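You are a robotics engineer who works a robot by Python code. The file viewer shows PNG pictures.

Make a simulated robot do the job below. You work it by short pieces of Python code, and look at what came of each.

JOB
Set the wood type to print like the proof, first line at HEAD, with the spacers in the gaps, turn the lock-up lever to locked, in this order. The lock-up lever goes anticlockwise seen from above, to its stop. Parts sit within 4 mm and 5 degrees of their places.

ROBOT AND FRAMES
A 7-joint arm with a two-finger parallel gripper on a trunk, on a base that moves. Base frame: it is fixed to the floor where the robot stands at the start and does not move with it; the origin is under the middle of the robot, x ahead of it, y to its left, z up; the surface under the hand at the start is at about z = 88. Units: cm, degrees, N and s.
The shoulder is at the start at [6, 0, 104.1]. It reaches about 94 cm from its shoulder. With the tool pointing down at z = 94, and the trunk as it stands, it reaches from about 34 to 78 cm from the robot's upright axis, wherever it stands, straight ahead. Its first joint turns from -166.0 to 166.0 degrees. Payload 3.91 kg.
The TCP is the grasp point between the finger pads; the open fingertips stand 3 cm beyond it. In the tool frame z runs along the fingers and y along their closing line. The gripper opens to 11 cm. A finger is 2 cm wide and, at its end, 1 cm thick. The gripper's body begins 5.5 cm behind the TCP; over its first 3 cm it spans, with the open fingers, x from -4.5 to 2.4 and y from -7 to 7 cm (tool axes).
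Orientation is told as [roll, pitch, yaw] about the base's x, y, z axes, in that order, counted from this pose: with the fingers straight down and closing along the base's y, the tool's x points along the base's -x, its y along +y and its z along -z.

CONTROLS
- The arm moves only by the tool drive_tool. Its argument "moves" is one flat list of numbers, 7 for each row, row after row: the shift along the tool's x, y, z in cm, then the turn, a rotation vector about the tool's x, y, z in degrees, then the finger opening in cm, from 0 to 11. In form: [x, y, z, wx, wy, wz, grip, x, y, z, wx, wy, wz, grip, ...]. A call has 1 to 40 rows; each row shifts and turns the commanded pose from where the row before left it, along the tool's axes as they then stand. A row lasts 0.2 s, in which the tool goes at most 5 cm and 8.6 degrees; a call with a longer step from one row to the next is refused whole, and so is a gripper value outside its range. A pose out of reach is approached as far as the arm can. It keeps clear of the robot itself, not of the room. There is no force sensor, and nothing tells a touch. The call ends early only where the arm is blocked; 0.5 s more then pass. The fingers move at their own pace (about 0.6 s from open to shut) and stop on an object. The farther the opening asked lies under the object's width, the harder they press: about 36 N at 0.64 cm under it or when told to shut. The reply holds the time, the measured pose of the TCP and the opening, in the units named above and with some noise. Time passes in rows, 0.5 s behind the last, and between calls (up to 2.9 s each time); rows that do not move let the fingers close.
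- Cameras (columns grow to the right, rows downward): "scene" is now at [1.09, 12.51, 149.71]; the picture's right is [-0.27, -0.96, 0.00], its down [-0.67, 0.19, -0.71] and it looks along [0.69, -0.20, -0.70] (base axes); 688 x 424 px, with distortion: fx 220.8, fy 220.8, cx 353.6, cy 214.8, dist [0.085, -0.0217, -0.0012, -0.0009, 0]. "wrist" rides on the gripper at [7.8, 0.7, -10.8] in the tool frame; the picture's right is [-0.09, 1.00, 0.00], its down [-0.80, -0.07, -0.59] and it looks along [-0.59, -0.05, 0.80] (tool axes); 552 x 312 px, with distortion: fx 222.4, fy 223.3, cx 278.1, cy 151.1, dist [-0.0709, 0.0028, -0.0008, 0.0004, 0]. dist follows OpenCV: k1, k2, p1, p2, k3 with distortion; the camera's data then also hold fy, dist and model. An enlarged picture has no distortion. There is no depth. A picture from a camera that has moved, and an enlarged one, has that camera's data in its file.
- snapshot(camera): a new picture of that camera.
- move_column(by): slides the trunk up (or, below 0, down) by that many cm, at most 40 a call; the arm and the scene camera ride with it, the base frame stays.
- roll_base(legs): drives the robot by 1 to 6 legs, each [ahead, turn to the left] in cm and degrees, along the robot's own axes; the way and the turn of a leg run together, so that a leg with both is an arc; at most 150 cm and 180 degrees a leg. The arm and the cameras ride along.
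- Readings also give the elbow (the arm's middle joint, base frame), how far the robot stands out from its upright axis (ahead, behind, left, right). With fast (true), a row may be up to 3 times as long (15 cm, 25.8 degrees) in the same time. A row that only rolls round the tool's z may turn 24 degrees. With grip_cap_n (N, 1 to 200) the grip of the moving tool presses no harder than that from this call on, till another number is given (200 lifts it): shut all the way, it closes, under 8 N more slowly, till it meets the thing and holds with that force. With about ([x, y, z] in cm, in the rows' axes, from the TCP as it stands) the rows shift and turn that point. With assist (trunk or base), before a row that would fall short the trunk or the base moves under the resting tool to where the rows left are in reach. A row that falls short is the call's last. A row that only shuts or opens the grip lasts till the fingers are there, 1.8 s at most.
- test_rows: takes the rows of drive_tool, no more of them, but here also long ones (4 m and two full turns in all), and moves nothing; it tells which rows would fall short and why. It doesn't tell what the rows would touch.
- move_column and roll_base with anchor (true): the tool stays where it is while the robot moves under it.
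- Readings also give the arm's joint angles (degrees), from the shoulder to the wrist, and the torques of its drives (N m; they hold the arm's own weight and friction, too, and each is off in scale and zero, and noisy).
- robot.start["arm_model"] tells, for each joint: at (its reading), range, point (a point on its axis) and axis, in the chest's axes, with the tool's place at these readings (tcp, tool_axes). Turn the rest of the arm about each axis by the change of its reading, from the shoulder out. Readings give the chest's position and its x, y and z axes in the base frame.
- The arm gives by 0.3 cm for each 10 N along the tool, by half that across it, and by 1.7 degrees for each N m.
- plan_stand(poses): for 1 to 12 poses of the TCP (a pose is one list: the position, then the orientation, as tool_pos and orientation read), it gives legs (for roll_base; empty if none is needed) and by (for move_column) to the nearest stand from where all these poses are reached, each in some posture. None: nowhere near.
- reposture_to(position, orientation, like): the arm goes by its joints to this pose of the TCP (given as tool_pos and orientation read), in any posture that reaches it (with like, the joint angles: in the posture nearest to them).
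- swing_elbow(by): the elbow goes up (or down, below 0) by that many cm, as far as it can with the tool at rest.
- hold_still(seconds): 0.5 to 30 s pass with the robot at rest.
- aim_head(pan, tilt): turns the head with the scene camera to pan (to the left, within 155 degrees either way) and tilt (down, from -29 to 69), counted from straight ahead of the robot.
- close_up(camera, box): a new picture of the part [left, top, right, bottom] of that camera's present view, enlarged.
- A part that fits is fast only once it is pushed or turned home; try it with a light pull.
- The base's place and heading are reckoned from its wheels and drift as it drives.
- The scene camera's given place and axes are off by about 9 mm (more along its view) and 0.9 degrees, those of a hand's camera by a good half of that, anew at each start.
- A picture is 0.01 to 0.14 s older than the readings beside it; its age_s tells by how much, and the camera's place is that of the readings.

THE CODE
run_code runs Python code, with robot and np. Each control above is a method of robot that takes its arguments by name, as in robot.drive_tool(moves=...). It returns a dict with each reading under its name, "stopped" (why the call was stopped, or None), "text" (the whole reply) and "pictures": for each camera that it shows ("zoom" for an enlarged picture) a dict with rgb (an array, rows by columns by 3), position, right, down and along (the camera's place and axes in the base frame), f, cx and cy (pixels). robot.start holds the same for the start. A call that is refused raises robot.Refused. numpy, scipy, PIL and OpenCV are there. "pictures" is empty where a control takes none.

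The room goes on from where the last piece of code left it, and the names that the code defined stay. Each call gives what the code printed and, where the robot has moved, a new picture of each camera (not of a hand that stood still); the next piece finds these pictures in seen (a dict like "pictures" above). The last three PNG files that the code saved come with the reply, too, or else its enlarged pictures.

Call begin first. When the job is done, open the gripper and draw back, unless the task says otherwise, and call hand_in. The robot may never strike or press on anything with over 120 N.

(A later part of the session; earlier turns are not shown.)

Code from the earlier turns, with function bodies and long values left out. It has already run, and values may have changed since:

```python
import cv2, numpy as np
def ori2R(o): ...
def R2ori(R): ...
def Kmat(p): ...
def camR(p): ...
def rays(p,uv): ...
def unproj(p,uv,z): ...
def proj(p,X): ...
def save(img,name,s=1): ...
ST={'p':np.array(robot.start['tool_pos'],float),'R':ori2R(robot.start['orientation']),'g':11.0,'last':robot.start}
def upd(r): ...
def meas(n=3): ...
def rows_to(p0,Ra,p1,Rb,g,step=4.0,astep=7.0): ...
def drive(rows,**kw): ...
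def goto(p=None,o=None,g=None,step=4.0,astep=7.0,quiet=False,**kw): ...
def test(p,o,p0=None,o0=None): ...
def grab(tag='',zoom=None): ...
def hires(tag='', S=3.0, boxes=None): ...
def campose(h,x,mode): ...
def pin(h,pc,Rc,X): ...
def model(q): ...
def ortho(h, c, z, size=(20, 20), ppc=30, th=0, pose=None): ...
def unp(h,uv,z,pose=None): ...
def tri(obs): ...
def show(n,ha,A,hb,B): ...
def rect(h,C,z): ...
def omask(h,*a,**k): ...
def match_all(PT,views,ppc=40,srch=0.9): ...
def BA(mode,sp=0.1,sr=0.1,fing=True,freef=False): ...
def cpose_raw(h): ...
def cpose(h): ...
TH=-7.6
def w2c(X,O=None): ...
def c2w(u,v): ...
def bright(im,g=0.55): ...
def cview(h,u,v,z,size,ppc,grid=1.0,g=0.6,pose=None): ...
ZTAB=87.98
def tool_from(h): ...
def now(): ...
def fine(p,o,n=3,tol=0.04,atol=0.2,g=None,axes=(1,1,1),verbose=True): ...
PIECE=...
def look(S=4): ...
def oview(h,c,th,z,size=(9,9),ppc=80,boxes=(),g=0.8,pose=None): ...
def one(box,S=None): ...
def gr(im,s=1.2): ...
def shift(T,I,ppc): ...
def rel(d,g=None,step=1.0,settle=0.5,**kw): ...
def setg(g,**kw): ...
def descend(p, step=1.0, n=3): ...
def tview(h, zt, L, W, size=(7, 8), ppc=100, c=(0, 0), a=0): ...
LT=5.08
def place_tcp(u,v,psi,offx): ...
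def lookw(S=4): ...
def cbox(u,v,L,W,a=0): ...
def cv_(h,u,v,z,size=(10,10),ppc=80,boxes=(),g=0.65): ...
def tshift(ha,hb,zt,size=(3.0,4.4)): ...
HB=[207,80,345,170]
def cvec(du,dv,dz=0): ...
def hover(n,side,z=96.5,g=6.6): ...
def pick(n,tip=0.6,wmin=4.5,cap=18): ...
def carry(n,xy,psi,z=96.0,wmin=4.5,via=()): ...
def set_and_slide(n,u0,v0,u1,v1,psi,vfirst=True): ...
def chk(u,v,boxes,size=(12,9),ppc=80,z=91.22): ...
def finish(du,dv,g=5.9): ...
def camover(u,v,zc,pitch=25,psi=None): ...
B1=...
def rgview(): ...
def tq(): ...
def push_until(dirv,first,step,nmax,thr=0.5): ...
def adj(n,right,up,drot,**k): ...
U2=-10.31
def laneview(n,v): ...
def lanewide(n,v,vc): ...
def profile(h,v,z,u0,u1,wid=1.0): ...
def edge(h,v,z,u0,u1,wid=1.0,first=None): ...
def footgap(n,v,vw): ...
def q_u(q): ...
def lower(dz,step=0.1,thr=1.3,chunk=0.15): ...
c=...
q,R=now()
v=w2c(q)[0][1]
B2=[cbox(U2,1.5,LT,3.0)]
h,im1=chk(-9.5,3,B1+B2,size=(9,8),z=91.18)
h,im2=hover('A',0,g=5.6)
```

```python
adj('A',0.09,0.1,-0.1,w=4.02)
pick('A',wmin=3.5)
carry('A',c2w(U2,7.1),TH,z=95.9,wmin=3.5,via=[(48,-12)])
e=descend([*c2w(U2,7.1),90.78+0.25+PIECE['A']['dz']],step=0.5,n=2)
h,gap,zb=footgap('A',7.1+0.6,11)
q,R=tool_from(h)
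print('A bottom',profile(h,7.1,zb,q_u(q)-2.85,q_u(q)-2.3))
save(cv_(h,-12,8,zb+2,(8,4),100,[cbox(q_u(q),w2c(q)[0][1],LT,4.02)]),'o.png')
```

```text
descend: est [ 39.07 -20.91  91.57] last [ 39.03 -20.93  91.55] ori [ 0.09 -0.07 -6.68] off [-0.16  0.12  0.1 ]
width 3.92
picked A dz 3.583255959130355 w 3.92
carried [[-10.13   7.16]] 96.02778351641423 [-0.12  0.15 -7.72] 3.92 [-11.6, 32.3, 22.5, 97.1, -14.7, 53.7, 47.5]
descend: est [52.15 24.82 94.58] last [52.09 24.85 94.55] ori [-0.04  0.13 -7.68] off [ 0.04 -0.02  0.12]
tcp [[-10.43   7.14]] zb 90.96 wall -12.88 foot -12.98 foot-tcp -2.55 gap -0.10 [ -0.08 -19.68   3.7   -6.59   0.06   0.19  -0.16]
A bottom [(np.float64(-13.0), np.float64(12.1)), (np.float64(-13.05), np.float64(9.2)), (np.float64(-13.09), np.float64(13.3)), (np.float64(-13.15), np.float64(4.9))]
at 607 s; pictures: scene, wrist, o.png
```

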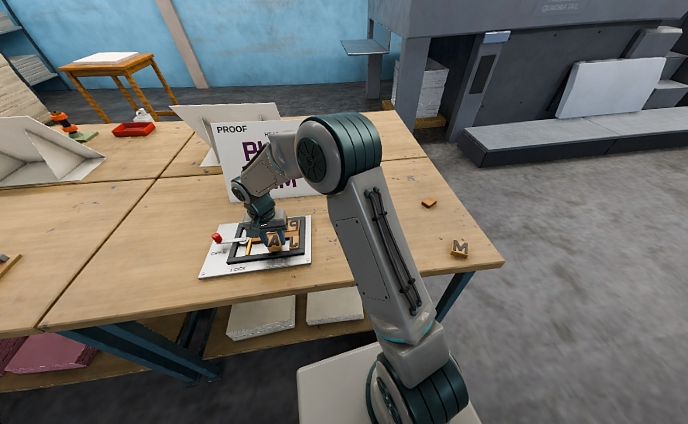

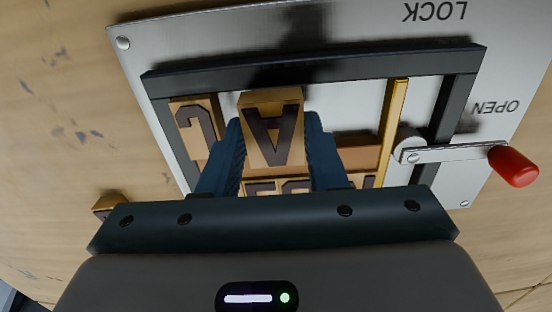

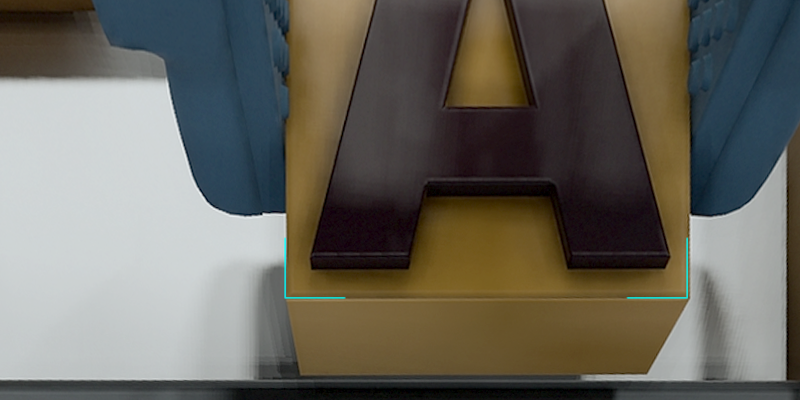

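```python
def centre_lane(n,v,vw,gap,target=0.10):
    for k in range(4):
        if abs(gap-target)<0.035: return True
        assert abs(gap-target)<0.45
        rel(cvec(target-gap,0),step=0.1); h,gap,zb=footgap(n,v+0.6,vw)
    return abs(gap-target)<0.045
assert centre_lane('A',7.1,10.5,gap)
c=lower(0.9); assert c is None
c=lower(0.9); q,R=now(); zb=q[2]-PIECE['A']['dz']; print(w2c(q),zb); assert zb<89.35
setg(4.7); rel([0,0,2.3],step=0.6)
def push_right(vleft,vgoal,ztip=89.9,u=U2+0.1,gapstart=0.6):
    setg(0)
    xy=c2w(u,vleft+1.1+gapstart); goto([xy[0],xy[1],ST['p'][2]],step=1,quiet=True); robot.hold_still(seconds=0.5)
    e=descend([xy[0],xy[1],ztip+3],step=0.5,n=2); v=w2c(e)[0][1]
    rel(cvec(0,(vgoal+1.1+0.35)-v),step=0.25)
    t=push_until(cvec(0,-1),0.1,0.07,10,thr=0.45)
    rel(cvec(0,0.4),step=0.2); rel([0,0,3],step=1)
push_right(w2c(q)[0][1]+2.01,7.02)
setg(6.6); rel([0,0,1.0])
B2=[cbox(U2,1.5,LT,3.0),cbox(U2,3.0+2.01,LT,4.02)]
h,im1=chk(-9.5,5,B1+B2,size=(12,8),z=91.18)
goto([50,5,98],g=6.6,quiet=True); goto([42,-25,98],[0,0,-30],quiet=True)
h,im2=hover('M2',0,g=6.6)
save(np.hstack([im1,im2]),'o.png')
```

```text
tcp [[-10.15   7.19]] zb 90.95 wall -12.82 foot -12.73 foot-tcp -2.58 gap 0.09 [ -0.1  -19.76   3.73  -6.59   0.05   0.16  -0.15]
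free [ 0.07 -0.33 -0.02  0.05 -0.02  0.02 -0.01]
contact after 0.90 [-0.15  1.4  -0.09  0.87  0.04 -0.04  0.  ]
[[-10.24   7.02]] 89.08324281395082
width 4.71
width 0.01
descend: est [52.78 28.34 92.88] last [52.77 28.3  92.85] ori [-0.01  0.1  -7.76] off [-0.03  0.03 -0.16]
  0.10 [ 0.01 -0.15 -0.02  0.07 -0.01  0.02  0.  ]
  0.17 [-0.01 -0.31 -0.01  0.07 -0.02 -0.02 -0.01]
  0.24 [-0.02 -0.18 -0.02  0.02 -0.02  0.01  0.  ]
  0.31 [ 0.07  0.01  0.03 -0.02 -0.02  0.    0.  ]
  0.38 [ 0.23 -0.14 -0.06  0.21 -0.06  0.08  0.01]
  0.45 [ 0.25 -0.2  -0.23  0.2  -0.06  0.07  0.  ]
  0.52 [ 0.28 -0.13 -0.15  0.23 -0.07  0.09  0.  ]
  0.59 [ 0.78  0.12 -0.67  0.83 -0.17  0.36  0.  ]
  0.66 [ 1.5   0.2  -1.29  1.47 -0.32  0.77  0.  ]
width 6.65
tcp [[-10.12   8.28]] 96.9238988204854 [-0.08  0.08 -7.71] 6.65
hover [ 34.76 -32.97  96.32] [  0.07  -0.01 -35.17] [51.0, 19.4, 2.5, 115.2, -1.1, 45.4, -12.7]
at 660 s; pictures: scene, wrist, o.png
```

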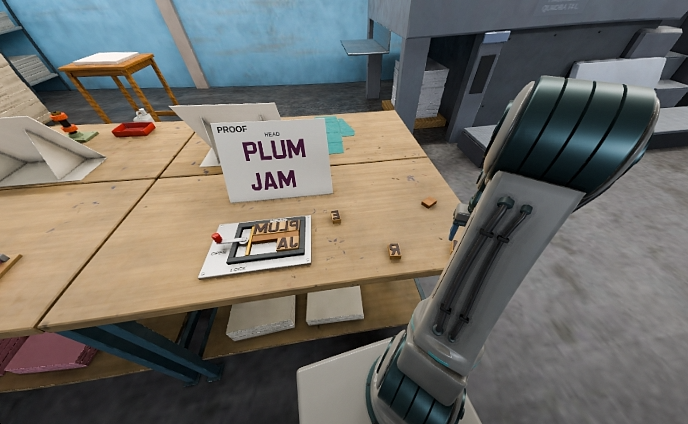

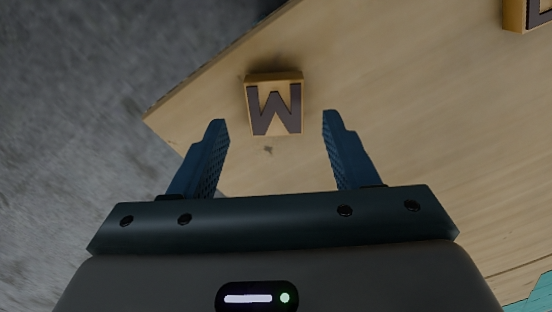

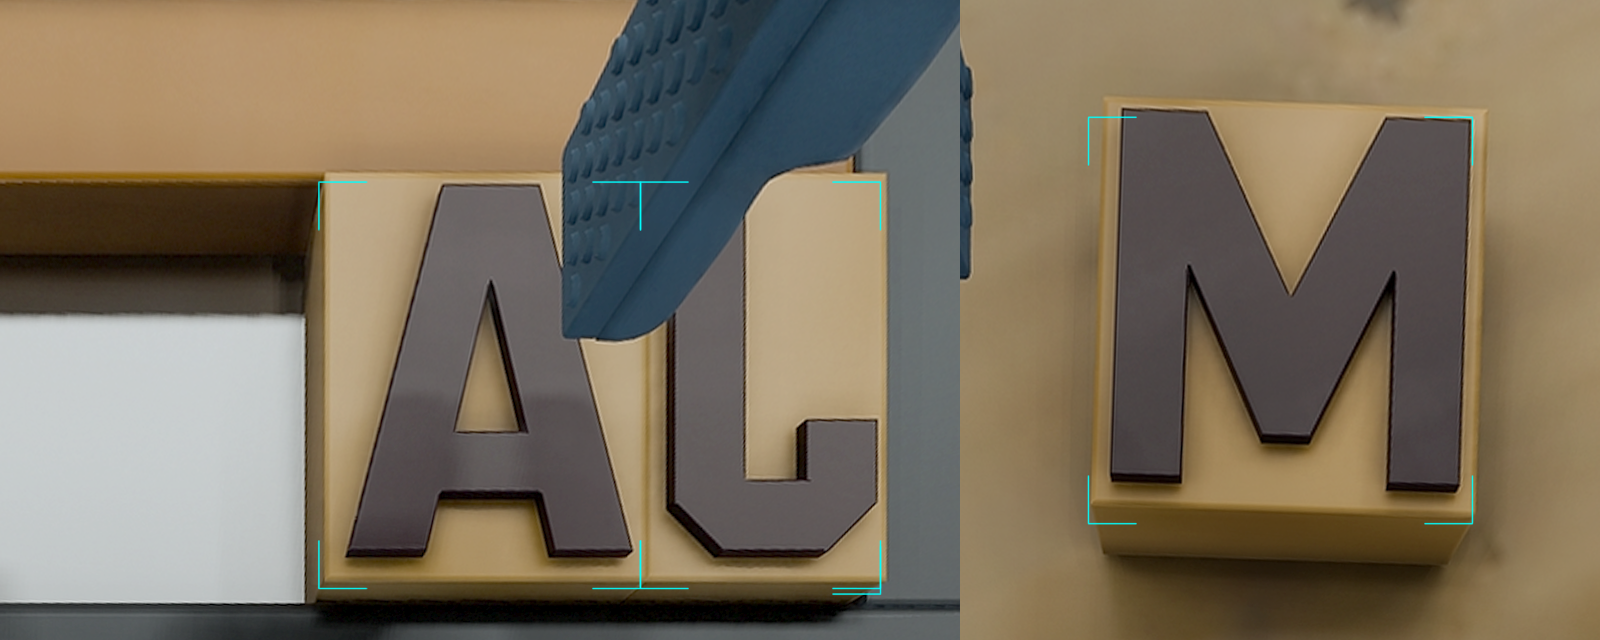

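```python
adj('M2',0.125,0.17,-1.75,w=4.83)
goto(o=[0,0,PIECE['M2']['phi']],quiet=True)
pick('M2',wmin=4.3)
carry('M2',c2w(U2,11.2),TH,z=95.9,wmin=4.3,via=[(47,-20),(50,0)])
e=descend([*c2w(U2+0.1,11.2),90.78+0.25+PIECE['M2']['dz']],step=0.5,n=2)
h,gap,zb=footgap('M2',11.2+0.6,14.4)
q,R=tool_from(h)
print('bottom',profile(h,11.2,zb,q_u(q)-2.85,q_u(q)-2.3),'wall',profile(h,8.0,90.45,-13.2,-12.5,0.5))
save(cv_(h,-12,11.2,zb+2,(10,4),100,[cbox(q_u(q),w2c(q)[0][1],LT,4.83)]),'o.png')
```

```text
descend: est [ 35.06 -33.16  91.56] last [ 35.05 -33.11  91.53] ori [  0.08   0.02 -37.04] off [-0.4   0.03  0.01]
width 4.71
picked M2 dz 3.5635031193752127 w 4.71
carried [[-10.56  11.12]] 95.78985825176933 [-0.01 -0.01 -7.69] 4.71 [-17.9, 35.0, 19.6, 92.2, -13.5, 55.2, 49.7]
descend: est [52.91 28.9  94.63] last [52.97 28.96 94.66] ori [ 0.05 -0.06 -7.69] off [-0.14  0.05 -0.08]
tcp [[-10.1   11.34]] zb 91.10 wall -12.82 foot -12.58 foot-tcp -2.48 gap 0.24 [ -0.08 -21.01   3.85  -6.87   0.05   0.18  -0.16]
bottom [(np.float64(-12.62), np.float64(12.2)), (np.float64(-12.81), np.float64(10.0)), (np.float64(-12.84), np.float64(10.9)), (np.float64(-12.89), np.float64(8.4))] wall [(np.float64(-12.62), np.float64(6.7)), (np.float64(-12.82), np.float64(15.3)), (np.float64(-12.86), np.float64(20.5)), (np.float64(-12.98), np.float64(9.3))]
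at 688 s; pictures: scene, wrist, o.png
```

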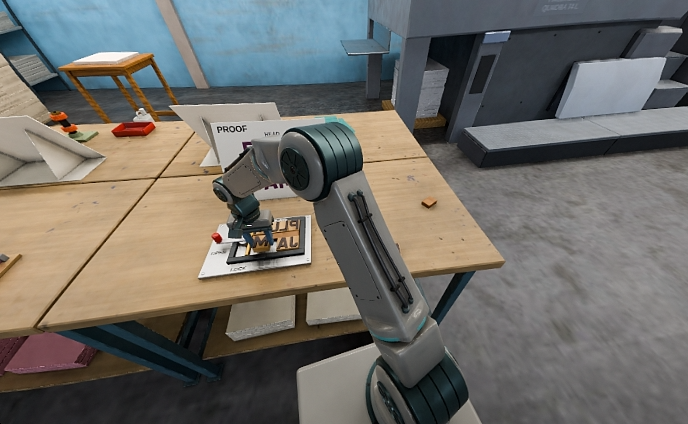

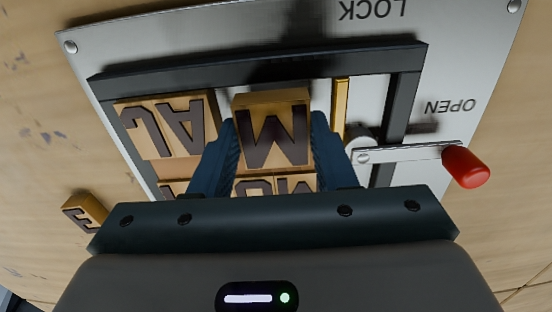

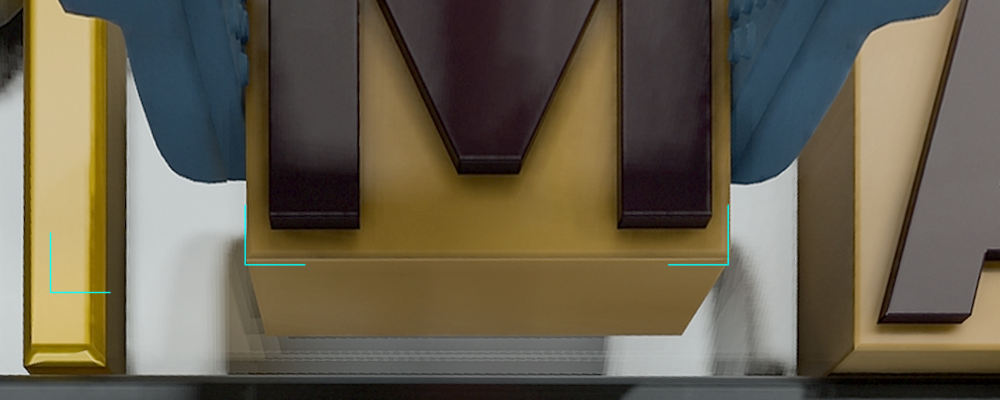

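```python
assert centre_lane('M2',11.2,14.4,gap,target=0.12)
c=lower(0.95); assert c is None
c=lower(0.95); q,R=now(); zb=q[2]-PIECE['M2']['dz']; print(w2c(q),zb); assert zb<89.35
vleft=w2c(q)[0][1]+2.42
setg(5.4); rel([0,0,2.3],step=0.6)
setg(0)
xy=c2w(U2+0.05,vleft+1.1+0.4); goto([xy[0],xy[1],ST['p'][2]],step=1,quiet=True); robot.hold_still(seconds=0.5)
e=descend([xy[0],xy[1],93.72],step=0.4,n=2); v=w2c(e)[0][1]
rel(cvec(0,13.9-v),step=0.2)
h,im1=chk(-10,12,B1+B2,size=(12,8),z=91.18); save(im1,'o.png')
```

```text
tcp [[-10.22  11.2 ]] zb 91.00 wall -12.82 foot -12.7 foot-tcp -2.48 gap 0.12 [ -0.1  -21.     3.78  -6.83   0.01   0.19  -0.14]
free [ 0.03 -0.37 -0.04  0.14  0.04 -0.02 -0.03]
free [-0.09  0.54  0.06  0.26  0.02 -0.04  0.02]
[[-10.26  11.25]] 89.15825000136044
width 5.41
width 0.0
descend: est [53.35 32.83 93.8 ] last [53.37 32.88 93.88] ori [-0.09 -0.01 -7.69] off [-0.16 -0.01 -0.22]
tcp [[-10.32  13.94]] 93.84987158059893 [-0.09  0.03 -7.67] 0.0
at 721 s; pictures: scene, wrist, o.png
```

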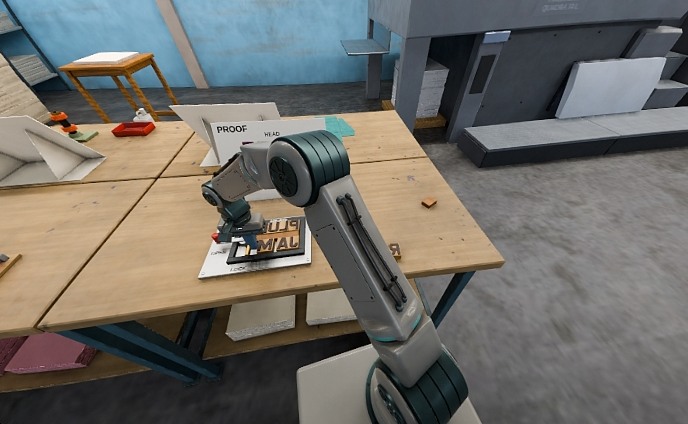

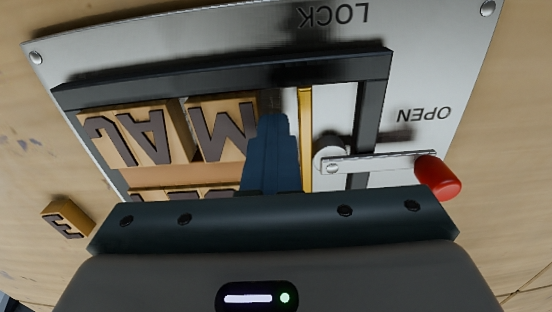

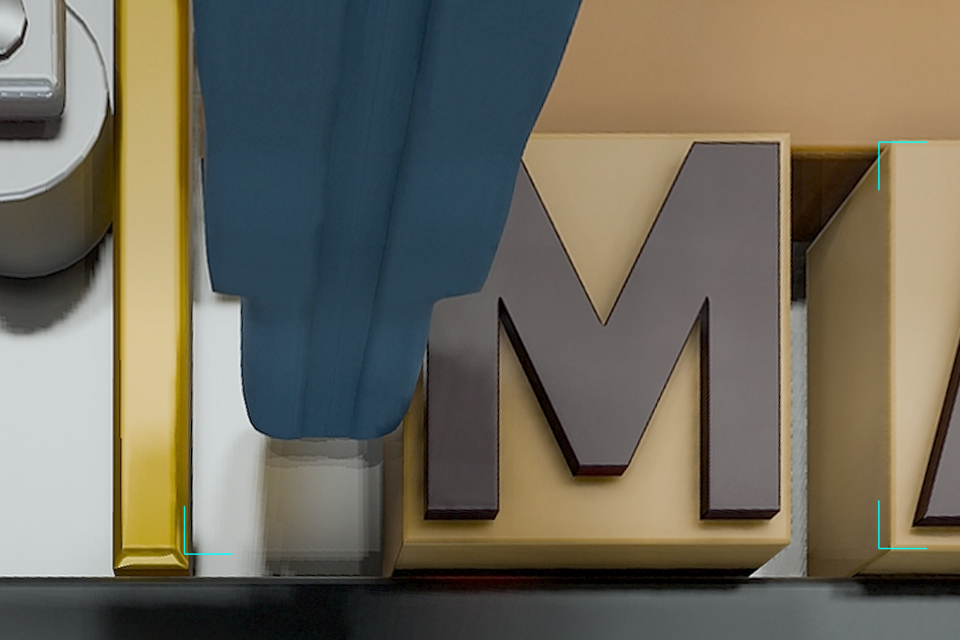

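```python
rel(cvec(0,0.3),step=0.2); c=lower(0.9,step=0.15,chunk=0.3); assert c is None
rel(cvec(0,-1.15),step=0.2)
push_until(cvec(0,-1),0.1,0.07,10,thr=0.5)
rel(cvec(0,0.45),step=0.2); rel([0,0,3.5],step=1)
camover(-10.3,13.8,110.5,pitch=25)
h=hires(S=5,boxes=[[x,y,x+110,y+62] for y in (0,50,100) for x in (30,130,230)])
print(w2c(cpose(h)[0]),cpose(h)[0][2])
save(np.vstack([cview(h,-10.3,9,91.18,(20,6.5),80,grid=1.0,g=0.7),cview(h,-10.3,9,90.45,(20,6.5),80,grid=1.0,g=0.6)]),'o.png')
```

```text
free [-0.08  0.17 -0.11  0.05  0.    0.01  0.02]
  0.10 [ 0.15 -0.05 -0.06  0.09  0.02 -0.03 -0.02]
  0.17 [ 0.17  0.17 -0.16  0.07  0.01 -0.04 -0.03]
  0.24 [ 0.21 -0.09 -0.02  0.03  0.01 -0.01 -0.03]
  0.31 [ 0.26 -0.13 -0.05  0.09  0.02  0.   -0.03]
  0.38 [ 0.64 -0.03 -0.48  0.23 -0.07  0.08 -0.01]
  0.45 [ 1.16 -0.14 -0.8   0.59 -0.21  0.35 -0.02]
  0.52 [ 1.68 -0.08 -1.38  0.31 -0.41  0.26 -0.05]
  0.59 [ 1.96 -0.03 -1.68  1.26 -0.44  0.73 -0.01]
tcp [55.6  30.1  97.37]
[[-10.34  13.77]] 110.3466872255428
at 743 s; pictures: scene, wrist, o.png
```

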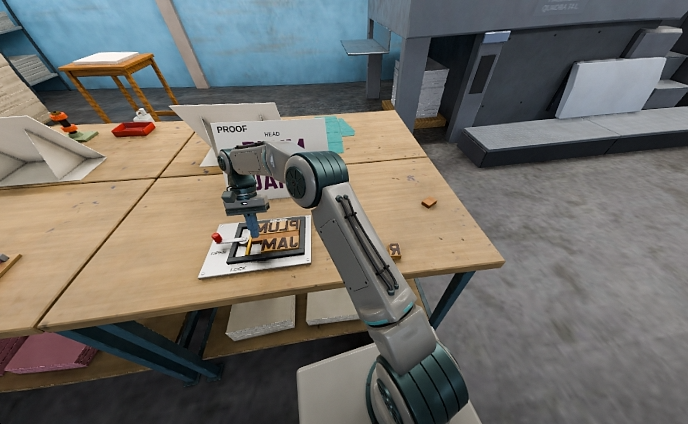

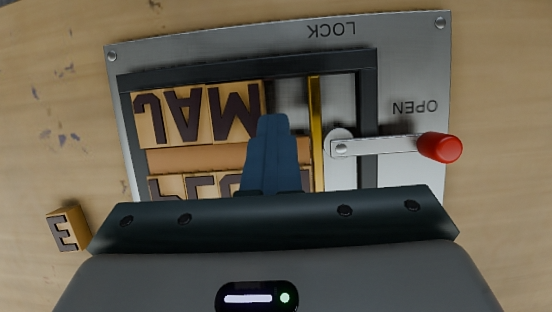

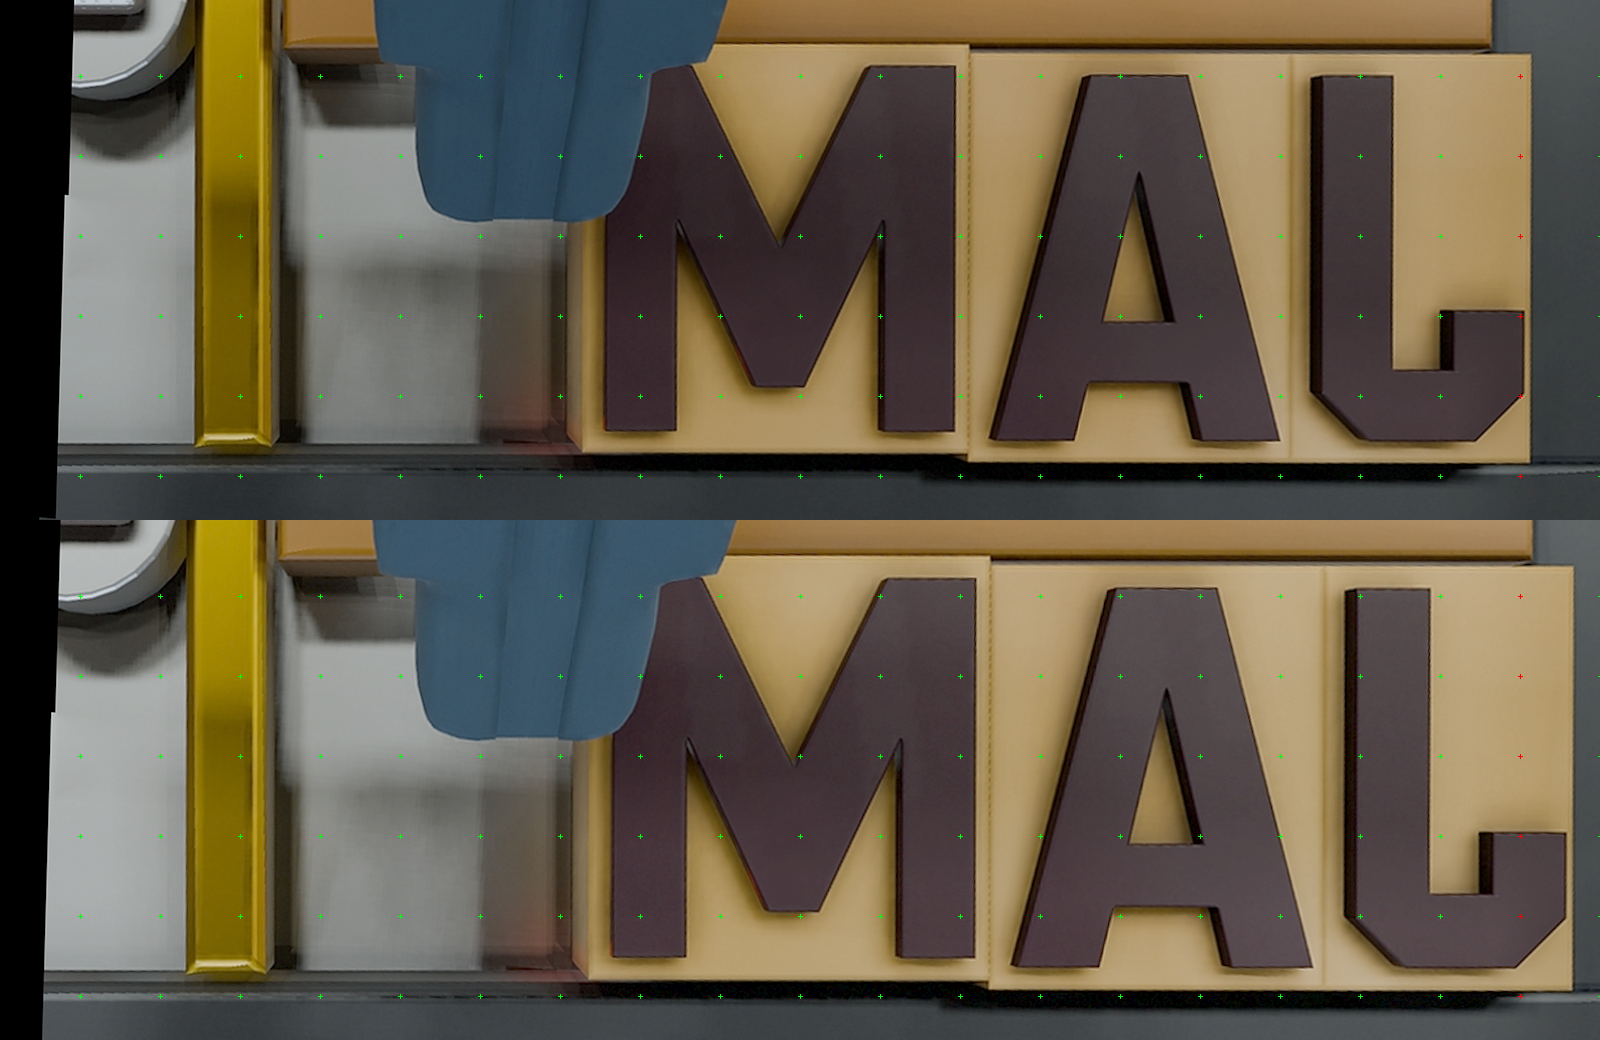

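```python
PIECE['Q']=dict(c=(58.8,-35.5),phi=113.5,w=3.65,l=LT,h=1.6)
goto([55,10,100],[0,0,0],g=6.6,quiet=True)
h,im2=hover('Q',-1,z=96,g=6.6); save(im2,'o.png')
```

```text
hover [ 58.62 -35.49  95.76] [-0.04  0.24 23.27] [45.3, 48.0, 21.1, 68.3, -17.1, 66.7, -47.2]
at 751 s; pictures: scene, wrist, o.png
```

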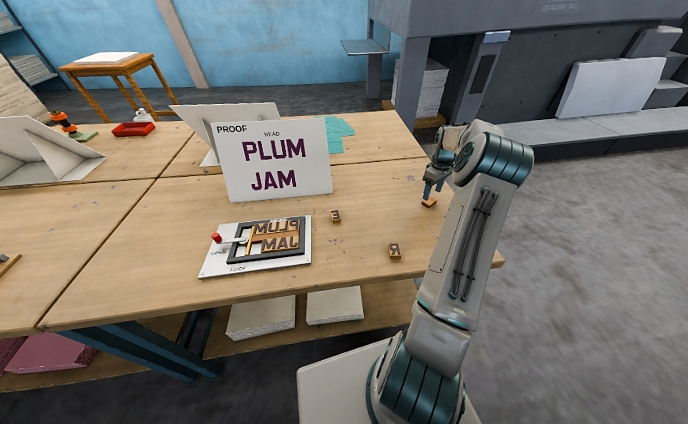

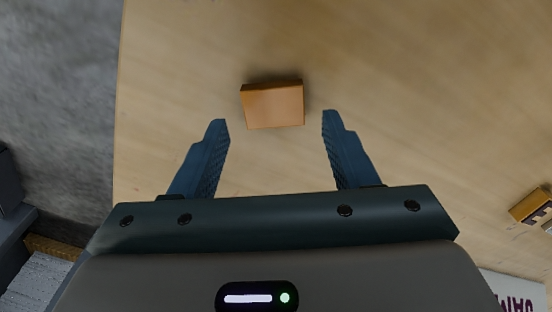

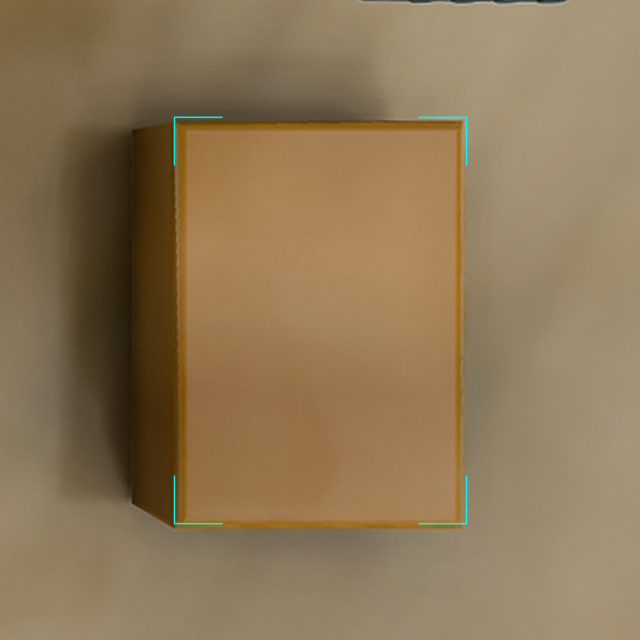

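```python
adj('Q',0.0,-0.05,0,w=3.6)
pick('Q',tip=1.03,wmin=4.5,cap=15)
z=one(HB); im1=tview(z,-2.45,LT,3.6,ppc=70)
carry('Q',(51,3),TH-90,z=ZTAB+0.8+PIECE['Q']['dz'],via=[(54,-18)])
z=one(HB); im2=tview(z,-2.45,LT,3.6,ppc=70); save(np.hstack([im1,im2]),'o.png')
```

```text
descend: est [ 58.86 -35.52  92.04] last [ 58.92 -35.49  92.09] ori [-0.03  0.22 23.34] off [-0.17  0.04 -0.1 ]
width 5.0
picked Q dz 4.067356707466573 w 5.0
carried [[ -8.86 -14.62]] 92.77398808120222 [  0.06  -0.13 -97.52] 5.0 [-7.4, 24.4, -4.1, 114.5, 2.4, 41.1, 99.3]
at 771 s; pictures: scene, wrist, o.png
```

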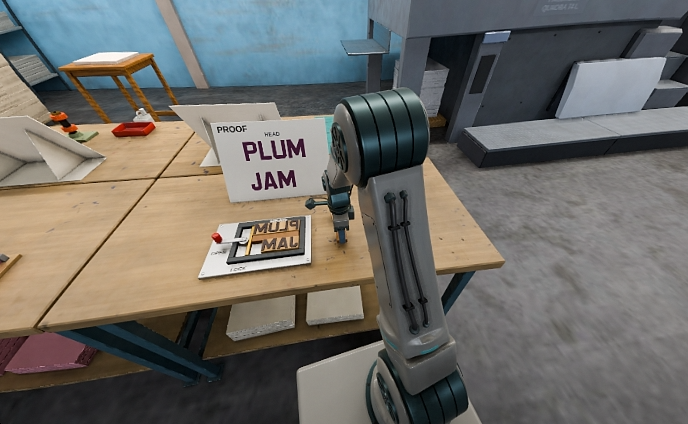

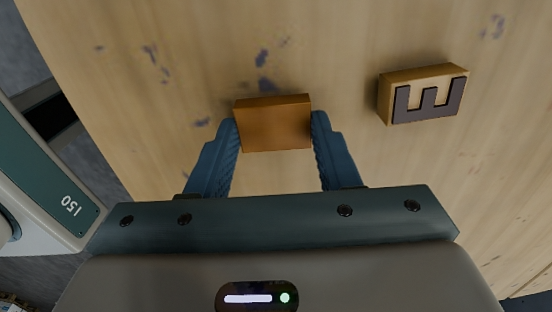

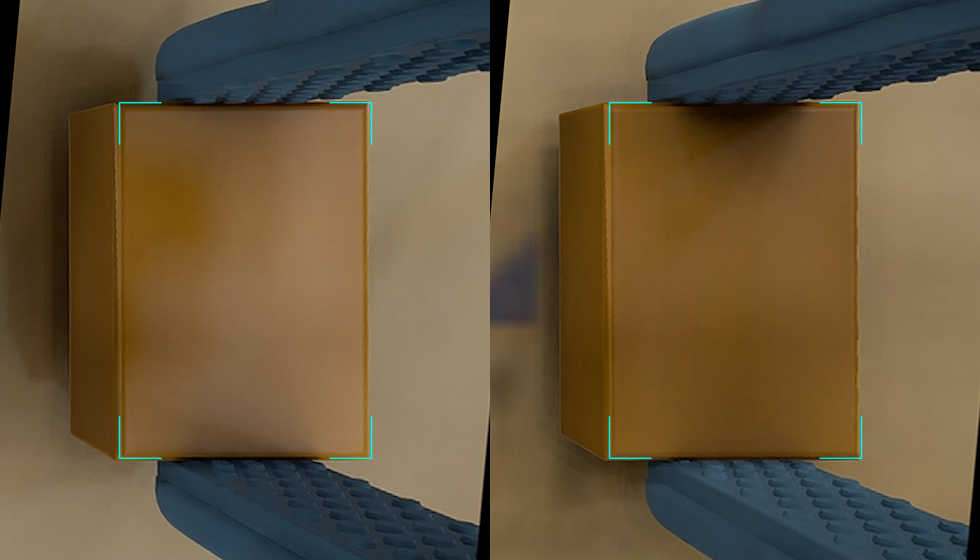

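```python
dzq=PIECE['Q']['dz']
carry('Q',c2w(U2,13.75),TH-90,z=92.1+dzq)
e=descend([*c2w(U2,13.75),91.5+dzq],step=0.3,n=2)
def qview():
    h=hires(S=5,boxes=[[x,y,x+110,y+62] for y in (40,90,135) for x in (170,270)]); q,R=tool_from(h); zb=q[2]-dzq
    print(w2c(q),'zb %.2f'%zb,R2ori(R),tq()); b=[cbox(U2,13.77,LT,3.6)]
    return h,np.hstack([cv_(h,U2,14,z,(6.5,7.5),90,b,g=0.6) for z in (zb,90.5,91.18)])
h,im=qview(); save(im,'o.png')
```

```text
carried [[-10.2   13.85]] 96.06359414107706 [  0.09  -0.13 -97.52] 5.0 [-34.8, 36.1, -1.7, 87.2, 1.1, 56.8, 130.4]
descend: est [53.07 31.39 95.57] last [53.06 31.4  95.56] ori [  0.12  -0.11 -97.51] off [ 0.01  0.03 -0.09]
[[-10.33  13.76]] zb 91.50 [  0.12  -0.11 -97.51] [ -0.09 -21.72   1.53  -7.13   0.02   0.15  -0.14]
at 783 s; pictures: scene, wrist, o.png
```

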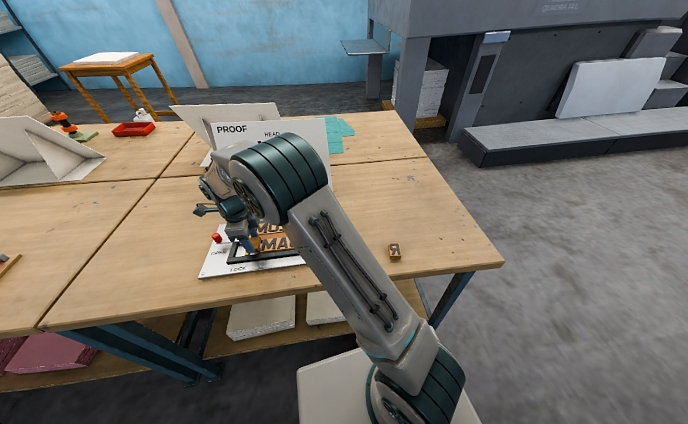

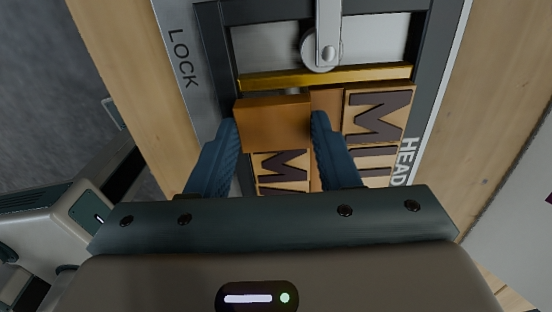

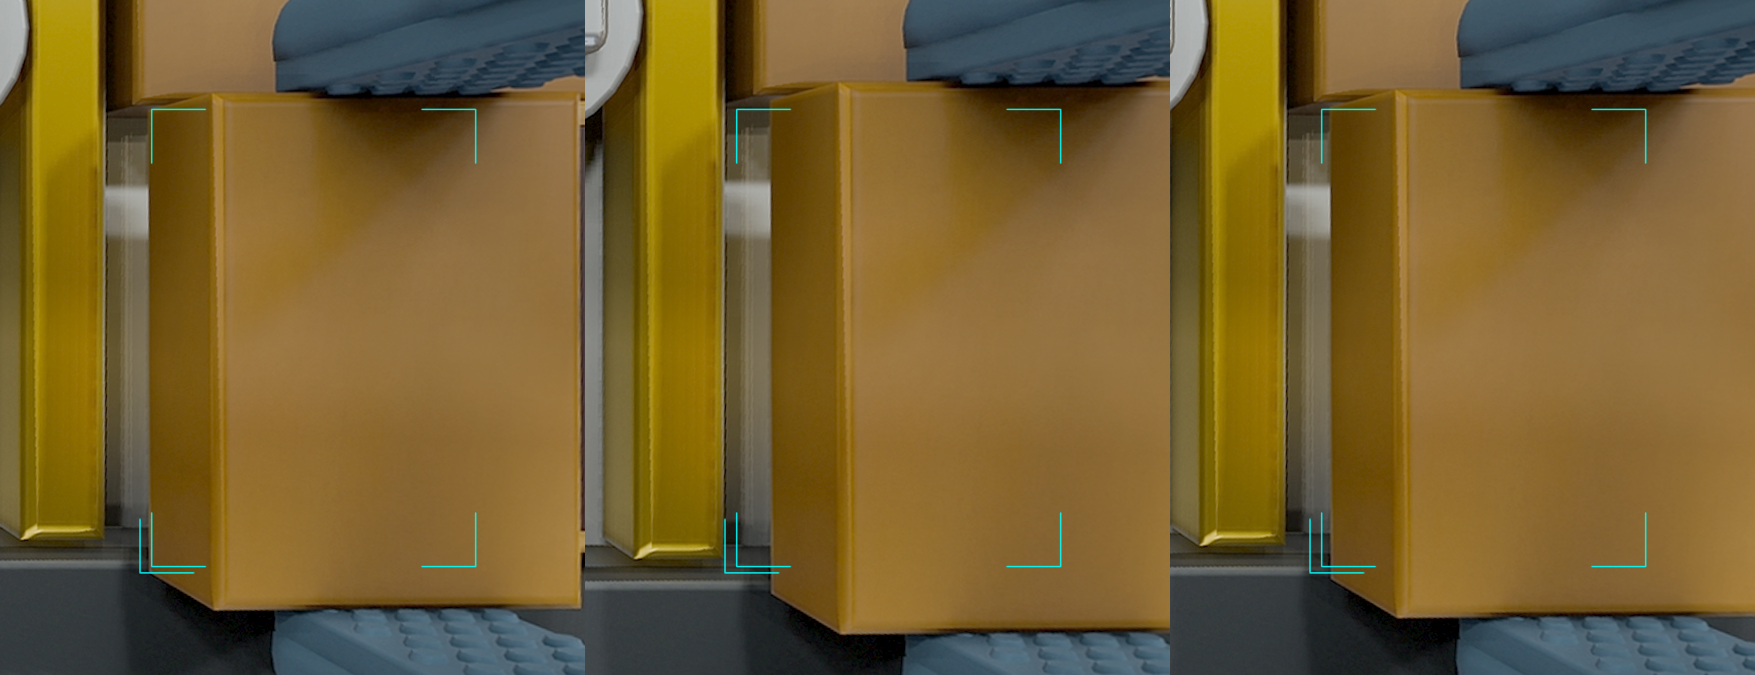

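```python
rel(cvec(0.08,-0.05),step=0.1)
c=lower(0.58,thr=1.0)
h,im=qview(); save(im,'o.png')
```

```text
free [ 0.01 -0.01  0.06 -0.02  0.01  0.03 -0.01]
[[-10.33  13.85]] zb 90.80 [  0.12  -0.11 -97.54] [  0.01 -21.86   1.52  -7.14   0.04   0.17  -0.15]
at 789 s; pictures: scene, wrist, o.png
```

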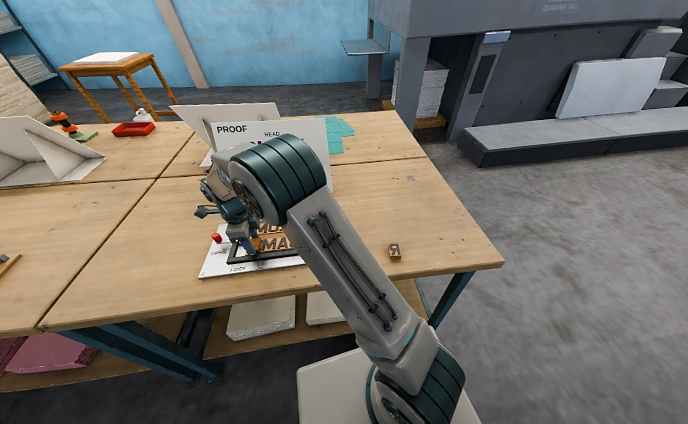

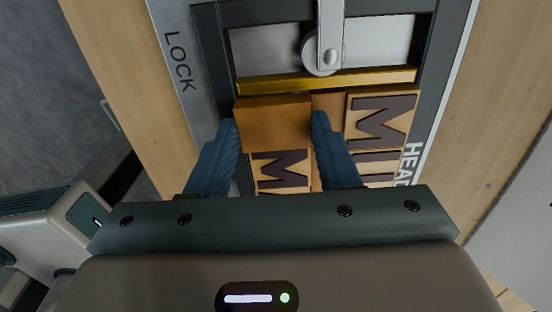

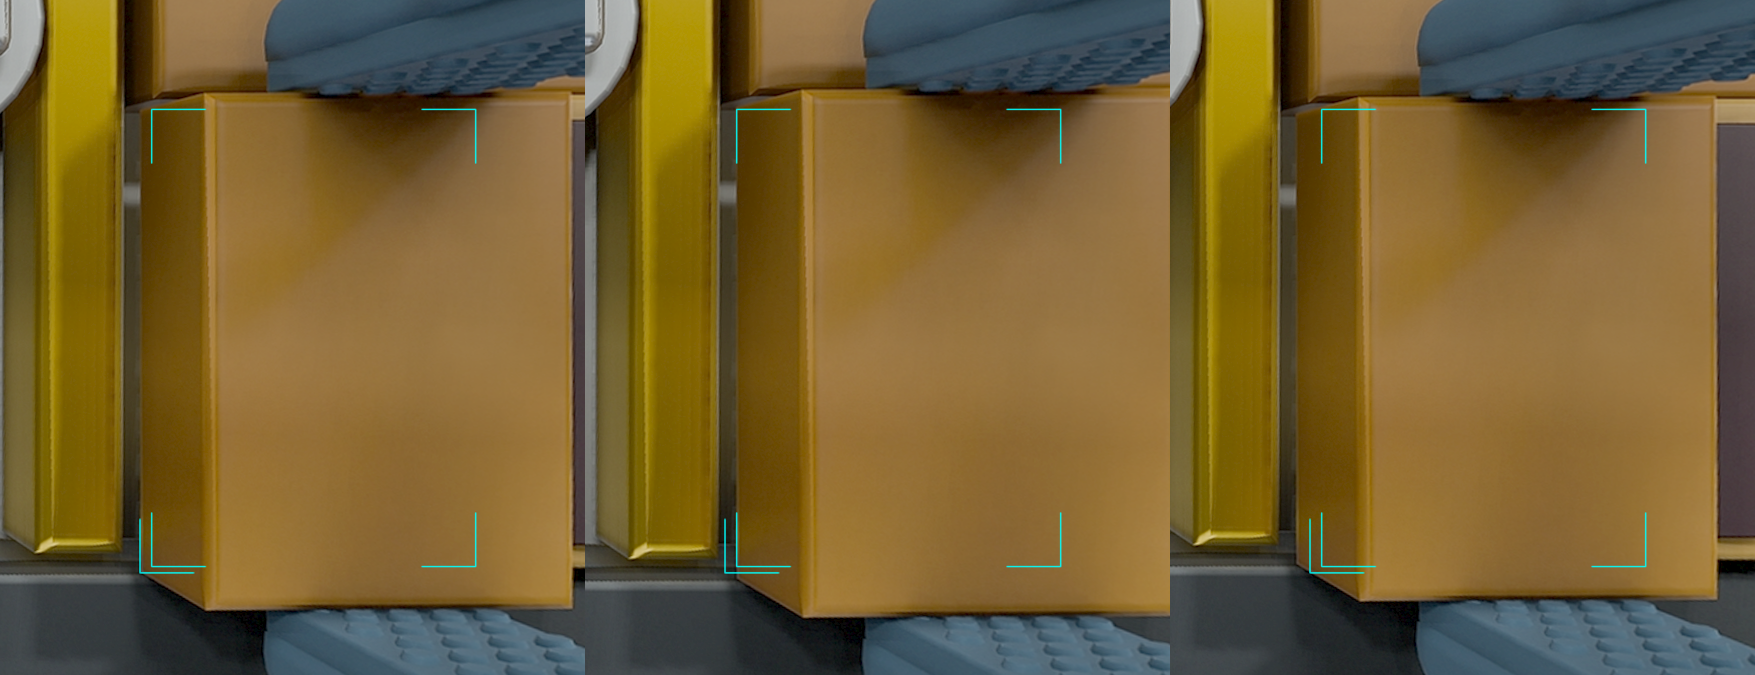

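```python
rel(cvec(0.09,-0.04),step=0.1)
h,im=qview(); save(im[380:,:],'o.png')
q,R=tool_from(h)
print('wall',profile(h,16.3,90.55,-13.3,-12.85,0.6),'M2 foot',profile(h,9.7,91.18,-13.1,-12.5,0.3))
```

```text
[[-10.19  13.72]] zb 90.90 [  0.06  -0.17 -97.46] [ -0.13 -21.84   1.65  -7.1    0.06   0.13  -0.14]
wall [(np.float64(-12.87), np.float64(5.5)), (np.float64(-12.96), np.float64(17.7)), (np.float64(-13.01), np.float64(5.3)), (np.float64(-13.06), np.float64(10.3))] M2 foot [(np.float64(-12.66), np.float64(9.9)), (np.float64(-12.73), np.float64(39.9)), (np.float64(-12.89), np.float64(5.8)), (np.float64(-12.94), np.float64(4.2))]
at 791 s; pictures: scene, wrist, o.png
```

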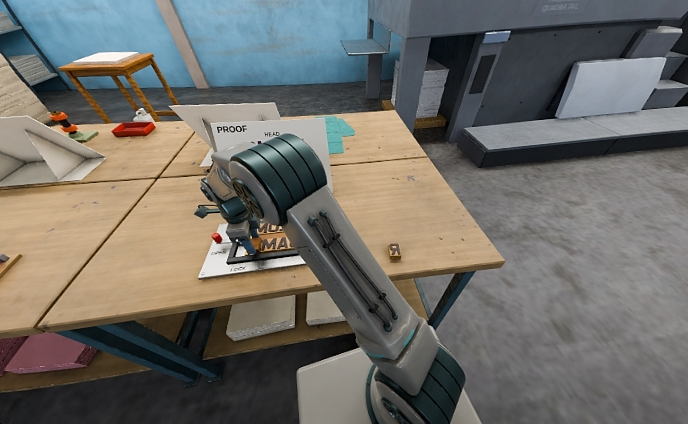

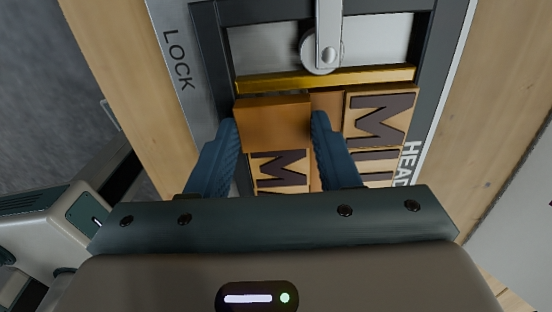

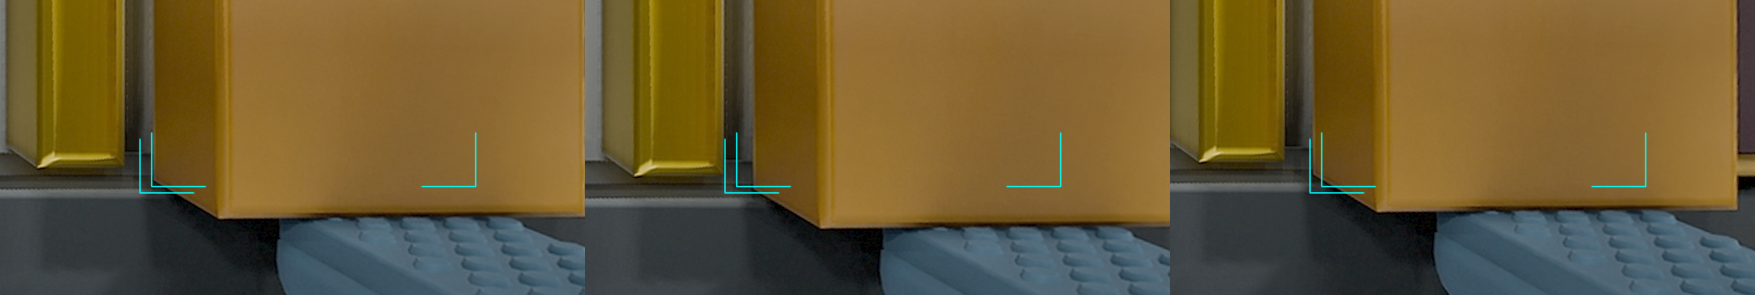

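```python
c=lower(0.65,thr=1.0,chunk=0.11)
if c is None: c=lower(0.5,thr=1.0,chunk=0.1)
h,im=qview(); save(im,'o.png')
```

```text
contact after 0.33 [ 0.44  1.33 -0.23  0.4  -0.09 -0.13 -0.01]
[[-10.18  13.81]] zb 90.69 [  0.05  -0.16 -97.54] [  0.7  -21.72   1.49  -7.42  -0.01  -0.09  -0.21]
at 795 s; pictures: scene, wrist, o.png
```

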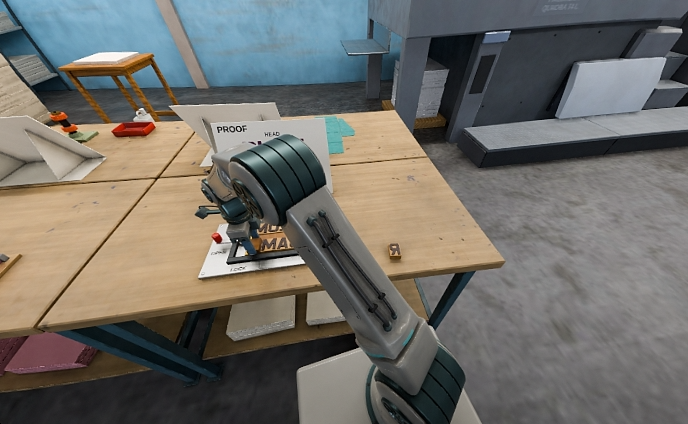

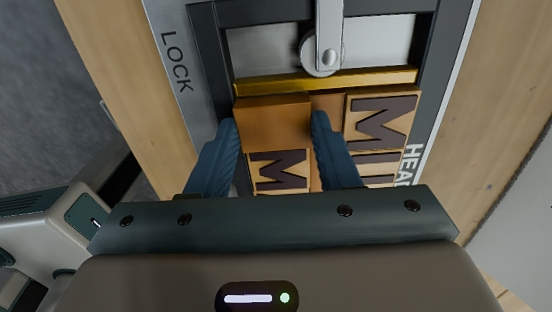

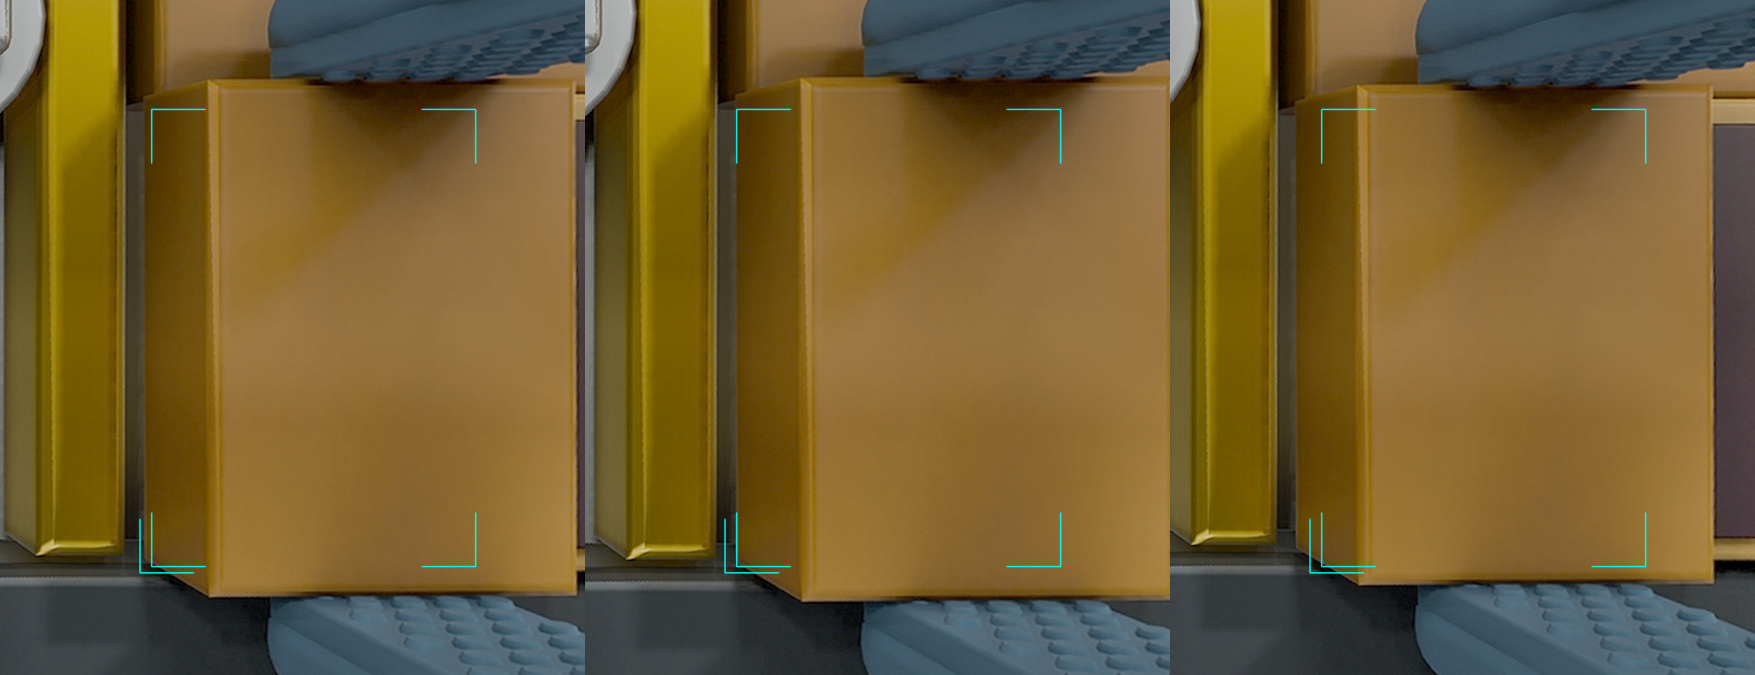

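```python
rel(cvec(-0.07,0,0.03),step=0.1); print(tq())
c=lower(0.4,thr=1.0,chunk=0.1)
h,im=qview(); save(im,'o.png')
```

```text
[ -0.16 -21.76   1.52  -7.08   0.02   0.15  -0.15]
free [-0.09  0.3   0.02 -0.17  0.02  0.01  0.02]
[[-10.29  13.72]] zb 90.23 [  0.12  -0.15 -97.53] [ -0.06 -21.97   1.44  -7.11   0.02   0.14  -0.14]
at 801 s; pictures: scene, wrist, o.png
```

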